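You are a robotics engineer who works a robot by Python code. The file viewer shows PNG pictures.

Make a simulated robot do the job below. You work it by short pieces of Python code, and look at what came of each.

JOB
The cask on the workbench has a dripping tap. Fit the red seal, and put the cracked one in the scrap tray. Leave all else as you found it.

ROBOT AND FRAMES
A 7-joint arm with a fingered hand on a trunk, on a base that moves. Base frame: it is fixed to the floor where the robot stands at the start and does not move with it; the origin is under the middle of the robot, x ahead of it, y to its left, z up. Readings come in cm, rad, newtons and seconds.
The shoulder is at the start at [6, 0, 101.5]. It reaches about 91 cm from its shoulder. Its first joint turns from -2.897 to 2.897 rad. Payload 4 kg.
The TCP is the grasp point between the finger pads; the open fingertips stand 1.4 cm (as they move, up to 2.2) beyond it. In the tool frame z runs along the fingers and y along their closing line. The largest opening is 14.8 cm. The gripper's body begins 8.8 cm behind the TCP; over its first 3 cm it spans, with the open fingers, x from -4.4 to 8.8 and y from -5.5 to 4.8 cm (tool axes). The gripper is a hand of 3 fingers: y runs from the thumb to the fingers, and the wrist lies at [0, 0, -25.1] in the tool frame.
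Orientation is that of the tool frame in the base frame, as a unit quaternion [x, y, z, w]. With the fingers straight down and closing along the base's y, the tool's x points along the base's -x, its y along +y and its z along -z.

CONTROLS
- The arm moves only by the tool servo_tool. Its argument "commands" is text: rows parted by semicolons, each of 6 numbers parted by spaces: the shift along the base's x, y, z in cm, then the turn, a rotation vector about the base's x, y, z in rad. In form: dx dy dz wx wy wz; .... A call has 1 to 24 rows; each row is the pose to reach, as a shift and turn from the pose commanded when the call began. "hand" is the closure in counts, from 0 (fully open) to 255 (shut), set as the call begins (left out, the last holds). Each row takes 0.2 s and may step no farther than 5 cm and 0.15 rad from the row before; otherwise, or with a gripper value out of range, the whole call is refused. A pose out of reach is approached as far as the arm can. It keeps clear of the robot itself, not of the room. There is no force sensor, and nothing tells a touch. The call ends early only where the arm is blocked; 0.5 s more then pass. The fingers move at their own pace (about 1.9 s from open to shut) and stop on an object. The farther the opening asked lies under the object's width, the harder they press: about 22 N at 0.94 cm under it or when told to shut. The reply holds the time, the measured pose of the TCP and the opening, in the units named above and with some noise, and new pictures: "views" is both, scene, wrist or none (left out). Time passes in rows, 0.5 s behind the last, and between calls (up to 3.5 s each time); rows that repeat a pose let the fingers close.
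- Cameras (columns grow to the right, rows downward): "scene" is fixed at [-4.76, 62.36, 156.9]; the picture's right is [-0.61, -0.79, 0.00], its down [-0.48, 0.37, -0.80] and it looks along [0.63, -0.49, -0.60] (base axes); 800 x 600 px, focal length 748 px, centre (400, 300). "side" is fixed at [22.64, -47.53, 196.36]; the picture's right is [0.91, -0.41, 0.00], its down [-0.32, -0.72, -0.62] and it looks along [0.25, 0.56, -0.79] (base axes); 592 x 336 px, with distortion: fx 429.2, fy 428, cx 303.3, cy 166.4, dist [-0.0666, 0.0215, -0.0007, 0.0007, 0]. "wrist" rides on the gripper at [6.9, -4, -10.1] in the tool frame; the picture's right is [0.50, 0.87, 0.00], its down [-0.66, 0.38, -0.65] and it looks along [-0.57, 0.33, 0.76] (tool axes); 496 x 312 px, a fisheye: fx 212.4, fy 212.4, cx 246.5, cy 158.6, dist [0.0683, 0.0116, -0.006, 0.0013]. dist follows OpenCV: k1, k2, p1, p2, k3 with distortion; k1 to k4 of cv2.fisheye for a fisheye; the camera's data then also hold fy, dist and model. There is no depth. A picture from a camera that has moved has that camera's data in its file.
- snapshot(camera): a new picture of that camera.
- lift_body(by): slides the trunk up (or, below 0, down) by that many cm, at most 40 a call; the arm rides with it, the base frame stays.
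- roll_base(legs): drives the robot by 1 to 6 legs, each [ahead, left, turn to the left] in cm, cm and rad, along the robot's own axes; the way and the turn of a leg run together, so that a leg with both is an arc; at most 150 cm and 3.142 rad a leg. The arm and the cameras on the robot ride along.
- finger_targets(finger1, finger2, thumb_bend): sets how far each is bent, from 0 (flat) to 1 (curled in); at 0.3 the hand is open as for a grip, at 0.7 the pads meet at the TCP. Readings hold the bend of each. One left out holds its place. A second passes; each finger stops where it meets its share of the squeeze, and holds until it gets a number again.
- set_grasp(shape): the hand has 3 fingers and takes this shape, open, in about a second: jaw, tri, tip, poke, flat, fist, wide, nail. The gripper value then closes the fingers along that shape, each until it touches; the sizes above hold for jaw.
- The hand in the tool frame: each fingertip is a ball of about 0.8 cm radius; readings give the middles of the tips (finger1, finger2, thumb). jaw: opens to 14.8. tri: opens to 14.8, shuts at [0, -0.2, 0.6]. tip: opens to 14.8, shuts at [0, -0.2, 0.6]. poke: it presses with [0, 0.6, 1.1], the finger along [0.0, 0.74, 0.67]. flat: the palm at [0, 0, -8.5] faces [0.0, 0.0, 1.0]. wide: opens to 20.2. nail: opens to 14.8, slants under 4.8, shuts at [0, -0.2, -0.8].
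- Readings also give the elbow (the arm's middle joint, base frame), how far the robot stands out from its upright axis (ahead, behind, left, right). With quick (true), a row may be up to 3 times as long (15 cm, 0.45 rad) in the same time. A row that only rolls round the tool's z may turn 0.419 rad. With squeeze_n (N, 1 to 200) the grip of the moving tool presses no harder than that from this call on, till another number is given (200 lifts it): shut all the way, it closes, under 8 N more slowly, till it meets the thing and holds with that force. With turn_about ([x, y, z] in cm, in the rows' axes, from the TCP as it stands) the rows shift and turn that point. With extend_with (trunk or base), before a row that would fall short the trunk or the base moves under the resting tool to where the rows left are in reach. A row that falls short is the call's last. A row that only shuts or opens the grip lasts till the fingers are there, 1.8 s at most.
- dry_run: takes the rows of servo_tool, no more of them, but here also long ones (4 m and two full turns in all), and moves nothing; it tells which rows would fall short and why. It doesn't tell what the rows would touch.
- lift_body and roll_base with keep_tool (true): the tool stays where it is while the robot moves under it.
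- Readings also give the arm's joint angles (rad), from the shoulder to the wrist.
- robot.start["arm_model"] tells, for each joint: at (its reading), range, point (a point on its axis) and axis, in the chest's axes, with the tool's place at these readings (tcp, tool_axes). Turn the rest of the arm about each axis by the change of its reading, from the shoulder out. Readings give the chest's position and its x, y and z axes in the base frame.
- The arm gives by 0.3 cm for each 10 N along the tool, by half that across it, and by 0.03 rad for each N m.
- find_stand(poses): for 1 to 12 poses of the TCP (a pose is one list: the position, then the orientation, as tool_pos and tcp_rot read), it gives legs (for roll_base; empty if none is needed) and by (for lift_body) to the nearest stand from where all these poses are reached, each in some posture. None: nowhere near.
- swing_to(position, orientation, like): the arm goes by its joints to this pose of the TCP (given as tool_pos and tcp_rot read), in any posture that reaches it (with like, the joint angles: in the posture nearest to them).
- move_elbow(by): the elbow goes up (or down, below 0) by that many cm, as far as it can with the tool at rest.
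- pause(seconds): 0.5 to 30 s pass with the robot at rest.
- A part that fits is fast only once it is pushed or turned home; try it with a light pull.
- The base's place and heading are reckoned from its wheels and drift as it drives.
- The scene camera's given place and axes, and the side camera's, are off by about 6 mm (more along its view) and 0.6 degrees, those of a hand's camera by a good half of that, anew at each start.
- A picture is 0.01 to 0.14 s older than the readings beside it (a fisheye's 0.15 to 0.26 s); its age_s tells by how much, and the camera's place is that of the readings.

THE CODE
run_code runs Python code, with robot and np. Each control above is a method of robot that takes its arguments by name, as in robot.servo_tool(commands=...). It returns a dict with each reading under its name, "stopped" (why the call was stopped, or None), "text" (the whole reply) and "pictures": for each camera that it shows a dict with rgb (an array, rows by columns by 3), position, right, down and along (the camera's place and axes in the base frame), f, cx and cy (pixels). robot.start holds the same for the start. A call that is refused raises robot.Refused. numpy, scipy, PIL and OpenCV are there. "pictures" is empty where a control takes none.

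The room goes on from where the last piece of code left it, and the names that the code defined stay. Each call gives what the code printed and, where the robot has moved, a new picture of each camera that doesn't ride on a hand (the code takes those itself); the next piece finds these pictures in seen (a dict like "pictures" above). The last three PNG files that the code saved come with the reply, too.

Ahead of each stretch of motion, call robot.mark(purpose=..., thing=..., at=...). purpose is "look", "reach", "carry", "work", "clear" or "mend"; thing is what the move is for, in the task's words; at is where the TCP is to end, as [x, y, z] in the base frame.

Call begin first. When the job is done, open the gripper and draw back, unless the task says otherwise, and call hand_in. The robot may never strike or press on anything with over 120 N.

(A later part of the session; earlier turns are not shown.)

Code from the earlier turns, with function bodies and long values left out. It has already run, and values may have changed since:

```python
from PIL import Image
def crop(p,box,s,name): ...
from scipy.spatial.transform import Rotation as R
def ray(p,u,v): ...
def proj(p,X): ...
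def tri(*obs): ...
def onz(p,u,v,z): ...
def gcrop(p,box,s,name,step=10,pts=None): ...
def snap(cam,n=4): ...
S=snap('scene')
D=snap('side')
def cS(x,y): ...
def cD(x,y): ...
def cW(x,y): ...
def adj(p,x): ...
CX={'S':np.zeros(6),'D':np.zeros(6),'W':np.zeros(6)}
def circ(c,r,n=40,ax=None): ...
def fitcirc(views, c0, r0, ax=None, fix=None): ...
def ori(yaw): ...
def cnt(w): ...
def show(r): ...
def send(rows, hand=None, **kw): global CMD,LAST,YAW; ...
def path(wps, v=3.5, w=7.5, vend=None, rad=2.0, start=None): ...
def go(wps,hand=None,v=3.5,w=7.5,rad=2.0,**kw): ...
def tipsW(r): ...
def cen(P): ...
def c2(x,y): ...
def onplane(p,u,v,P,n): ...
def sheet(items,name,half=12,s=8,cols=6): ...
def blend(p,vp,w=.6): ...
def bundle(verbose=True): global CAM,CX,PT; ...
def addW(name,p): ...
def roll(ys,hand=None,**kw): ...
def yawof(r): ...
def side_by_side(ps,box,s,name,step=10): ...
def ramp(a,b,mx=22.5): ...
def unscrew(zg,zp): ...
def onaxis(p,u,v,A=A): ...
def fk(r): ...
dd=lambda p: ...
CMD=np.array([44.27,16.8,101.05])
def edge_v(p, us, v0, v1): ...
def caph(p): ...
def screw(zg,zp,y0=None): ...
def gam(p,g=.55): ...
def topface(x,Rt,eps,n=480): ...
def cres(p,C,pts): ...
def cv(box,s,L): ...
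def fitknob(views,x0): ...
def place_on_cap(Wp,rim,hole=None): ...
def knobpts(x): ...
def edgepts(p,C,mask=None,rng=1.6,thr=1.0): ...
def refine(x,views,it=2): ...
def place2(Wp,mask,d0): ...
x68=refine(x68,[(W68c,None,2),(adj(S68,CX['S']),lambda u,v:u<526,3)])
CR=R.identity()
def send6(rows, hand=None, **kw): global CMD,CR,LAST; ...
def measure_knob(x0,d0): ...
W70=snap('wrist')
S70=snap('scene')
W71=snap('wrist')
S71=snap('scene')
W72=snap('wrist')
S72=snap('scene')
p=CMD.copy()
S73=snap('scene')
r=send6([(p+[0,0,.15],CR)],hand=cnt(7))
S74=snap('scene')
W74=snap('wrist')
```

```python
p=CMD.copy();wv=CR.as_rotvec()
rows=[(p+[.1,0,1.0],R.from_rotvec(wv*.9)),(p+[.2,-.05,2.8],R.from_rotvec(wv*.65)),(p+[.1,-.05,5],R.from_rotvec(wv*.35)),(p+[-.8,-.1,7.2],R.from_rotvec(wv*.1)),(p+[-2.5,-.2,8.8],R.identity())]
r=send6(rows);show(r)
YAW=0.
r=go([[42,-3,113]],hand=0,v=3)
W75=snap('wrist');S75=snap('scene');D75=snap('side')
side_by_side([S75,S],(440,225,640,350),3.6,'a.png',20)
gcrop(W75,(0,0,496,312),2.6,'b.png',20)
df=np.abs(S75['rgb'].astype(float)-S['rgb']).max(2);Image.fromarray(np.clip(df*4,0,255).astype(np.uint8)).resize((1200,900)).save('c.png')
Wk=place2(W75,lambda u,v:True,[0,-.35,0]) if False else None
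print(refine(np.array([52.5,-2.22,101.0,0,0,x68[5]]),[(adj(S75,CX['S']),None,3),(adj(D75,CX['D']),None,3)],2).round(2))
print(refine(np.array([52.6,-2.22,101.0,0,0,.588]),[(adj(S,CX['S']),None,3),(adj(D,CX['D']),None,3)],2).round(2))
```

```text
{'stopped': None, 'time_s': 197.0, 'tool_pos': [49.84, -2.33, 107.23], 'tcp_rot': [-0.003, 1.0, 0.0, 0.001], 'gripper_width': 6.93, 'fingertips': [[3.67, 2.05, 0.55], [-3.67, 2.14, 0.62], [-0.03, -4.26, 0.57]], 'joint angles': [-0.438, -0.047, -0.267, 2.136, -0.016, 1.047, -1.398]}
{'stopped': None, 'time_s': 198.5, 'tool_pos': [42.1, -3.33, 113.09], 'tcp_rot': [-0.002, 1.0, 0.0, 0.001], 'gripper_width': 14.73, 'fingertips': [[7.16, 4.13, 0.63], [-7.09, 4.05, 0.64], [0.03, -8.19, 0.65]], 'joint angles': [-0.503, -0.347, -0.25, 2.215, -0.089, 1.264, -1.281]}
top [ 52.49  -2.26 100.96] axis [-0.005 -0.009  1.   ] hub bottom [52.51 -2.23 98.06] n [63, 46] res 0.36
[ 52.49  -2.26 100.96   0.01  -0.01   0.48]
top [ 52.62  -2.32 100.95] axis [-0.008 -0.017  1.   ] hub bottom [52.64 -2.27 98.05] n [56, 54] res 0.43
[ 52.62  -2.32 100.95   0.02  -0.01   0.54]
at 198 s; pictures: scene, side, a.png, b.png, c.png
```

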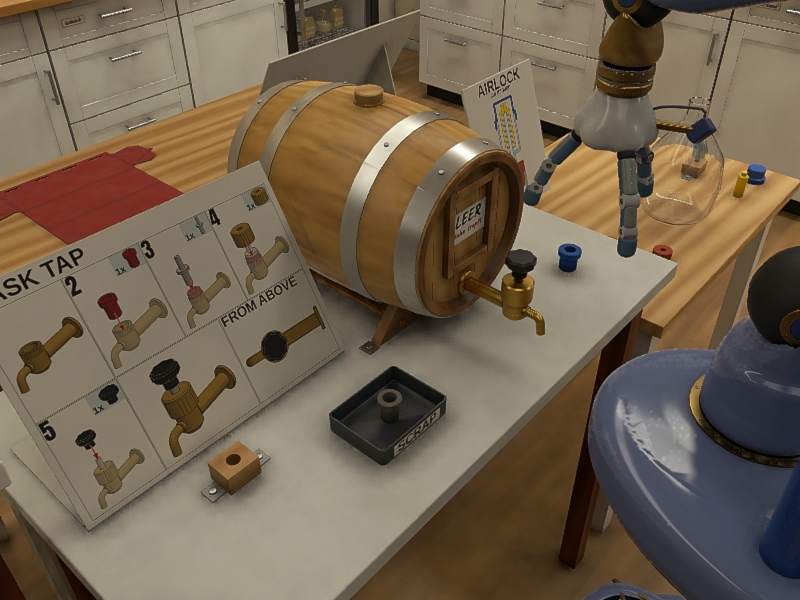

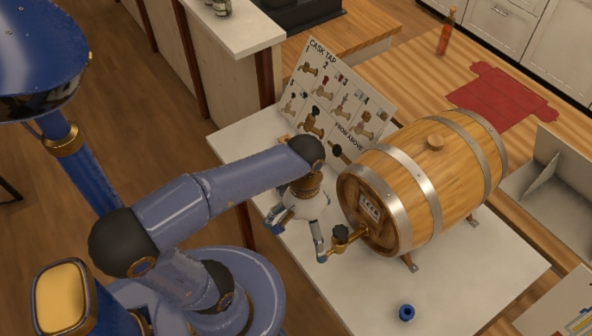

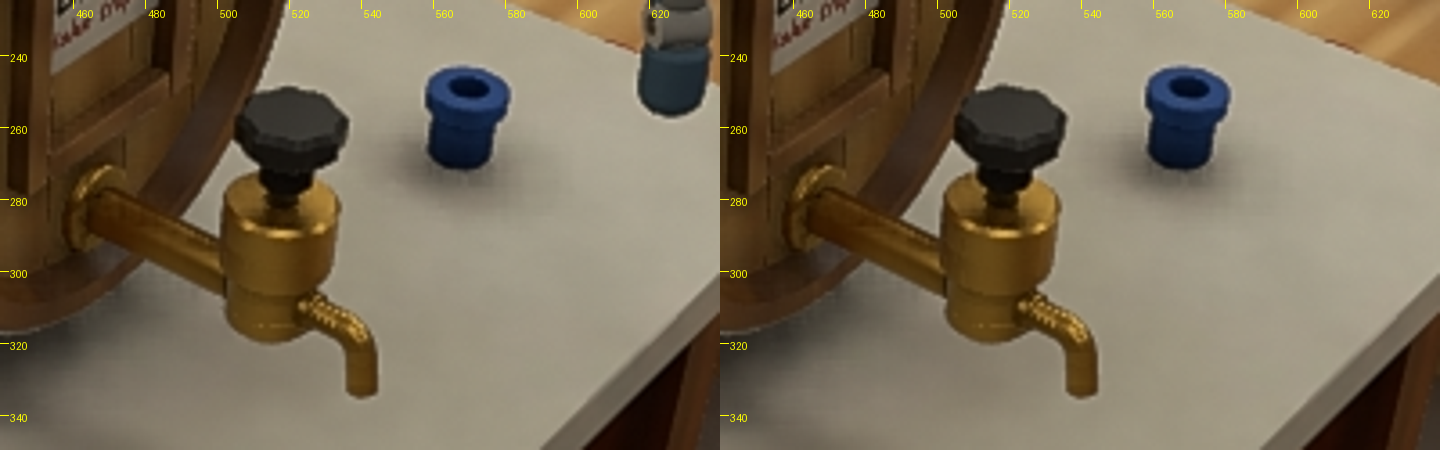

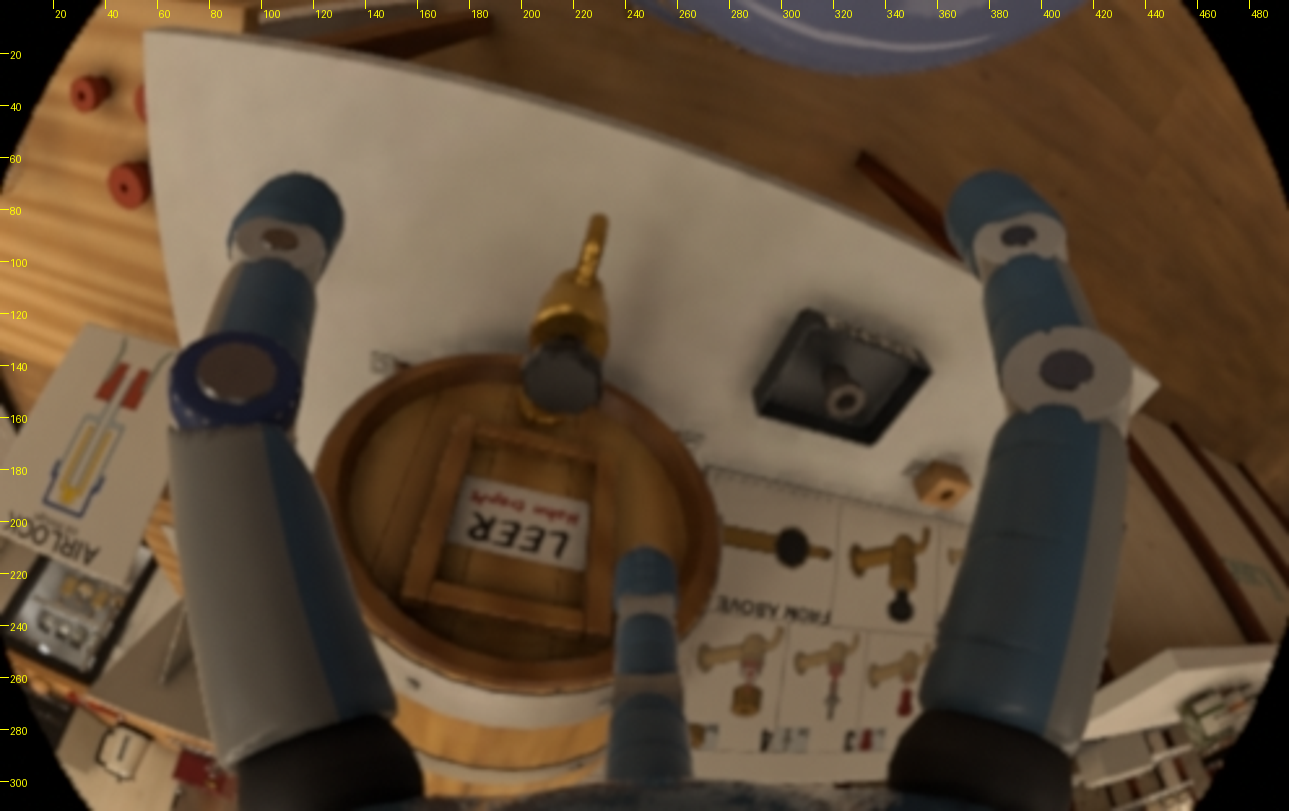

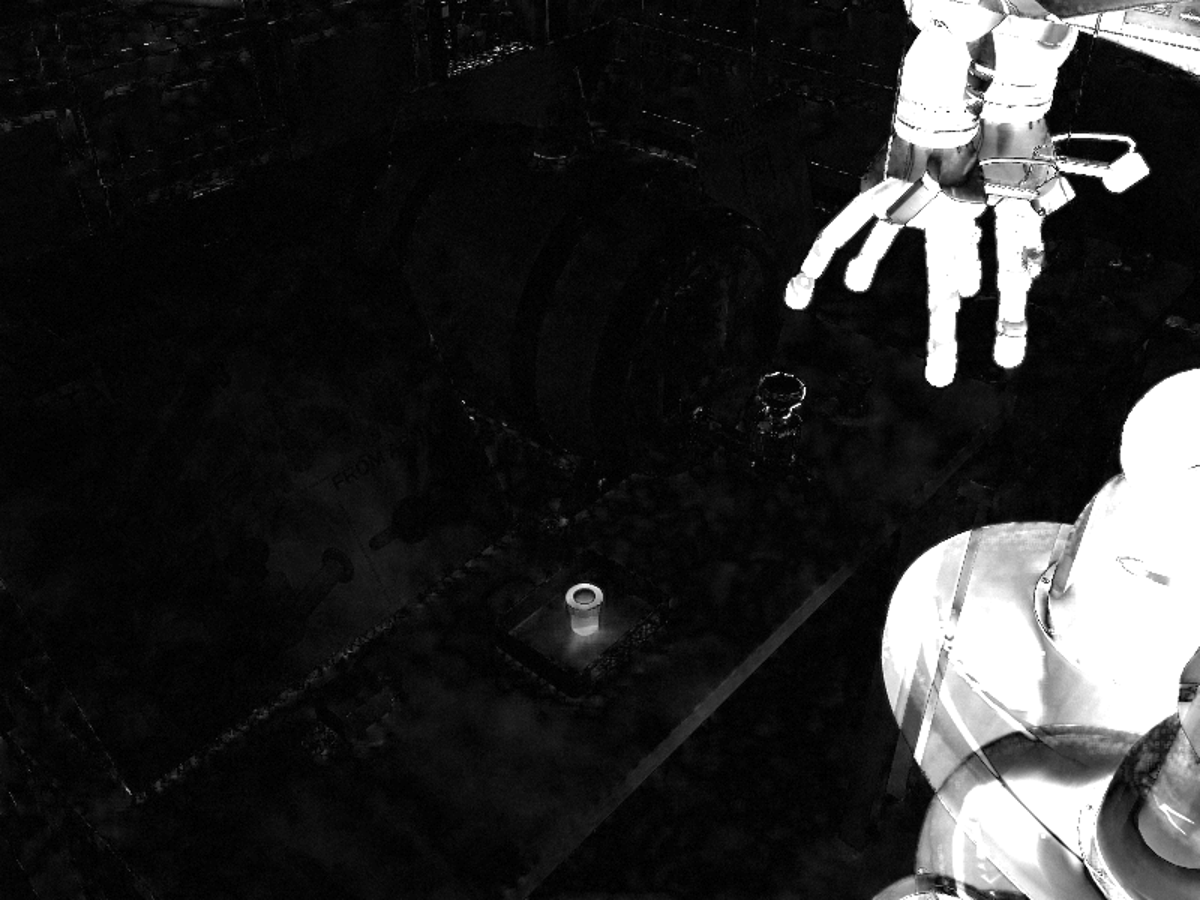

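Request:
hand_in()

```text
Handed in.
```

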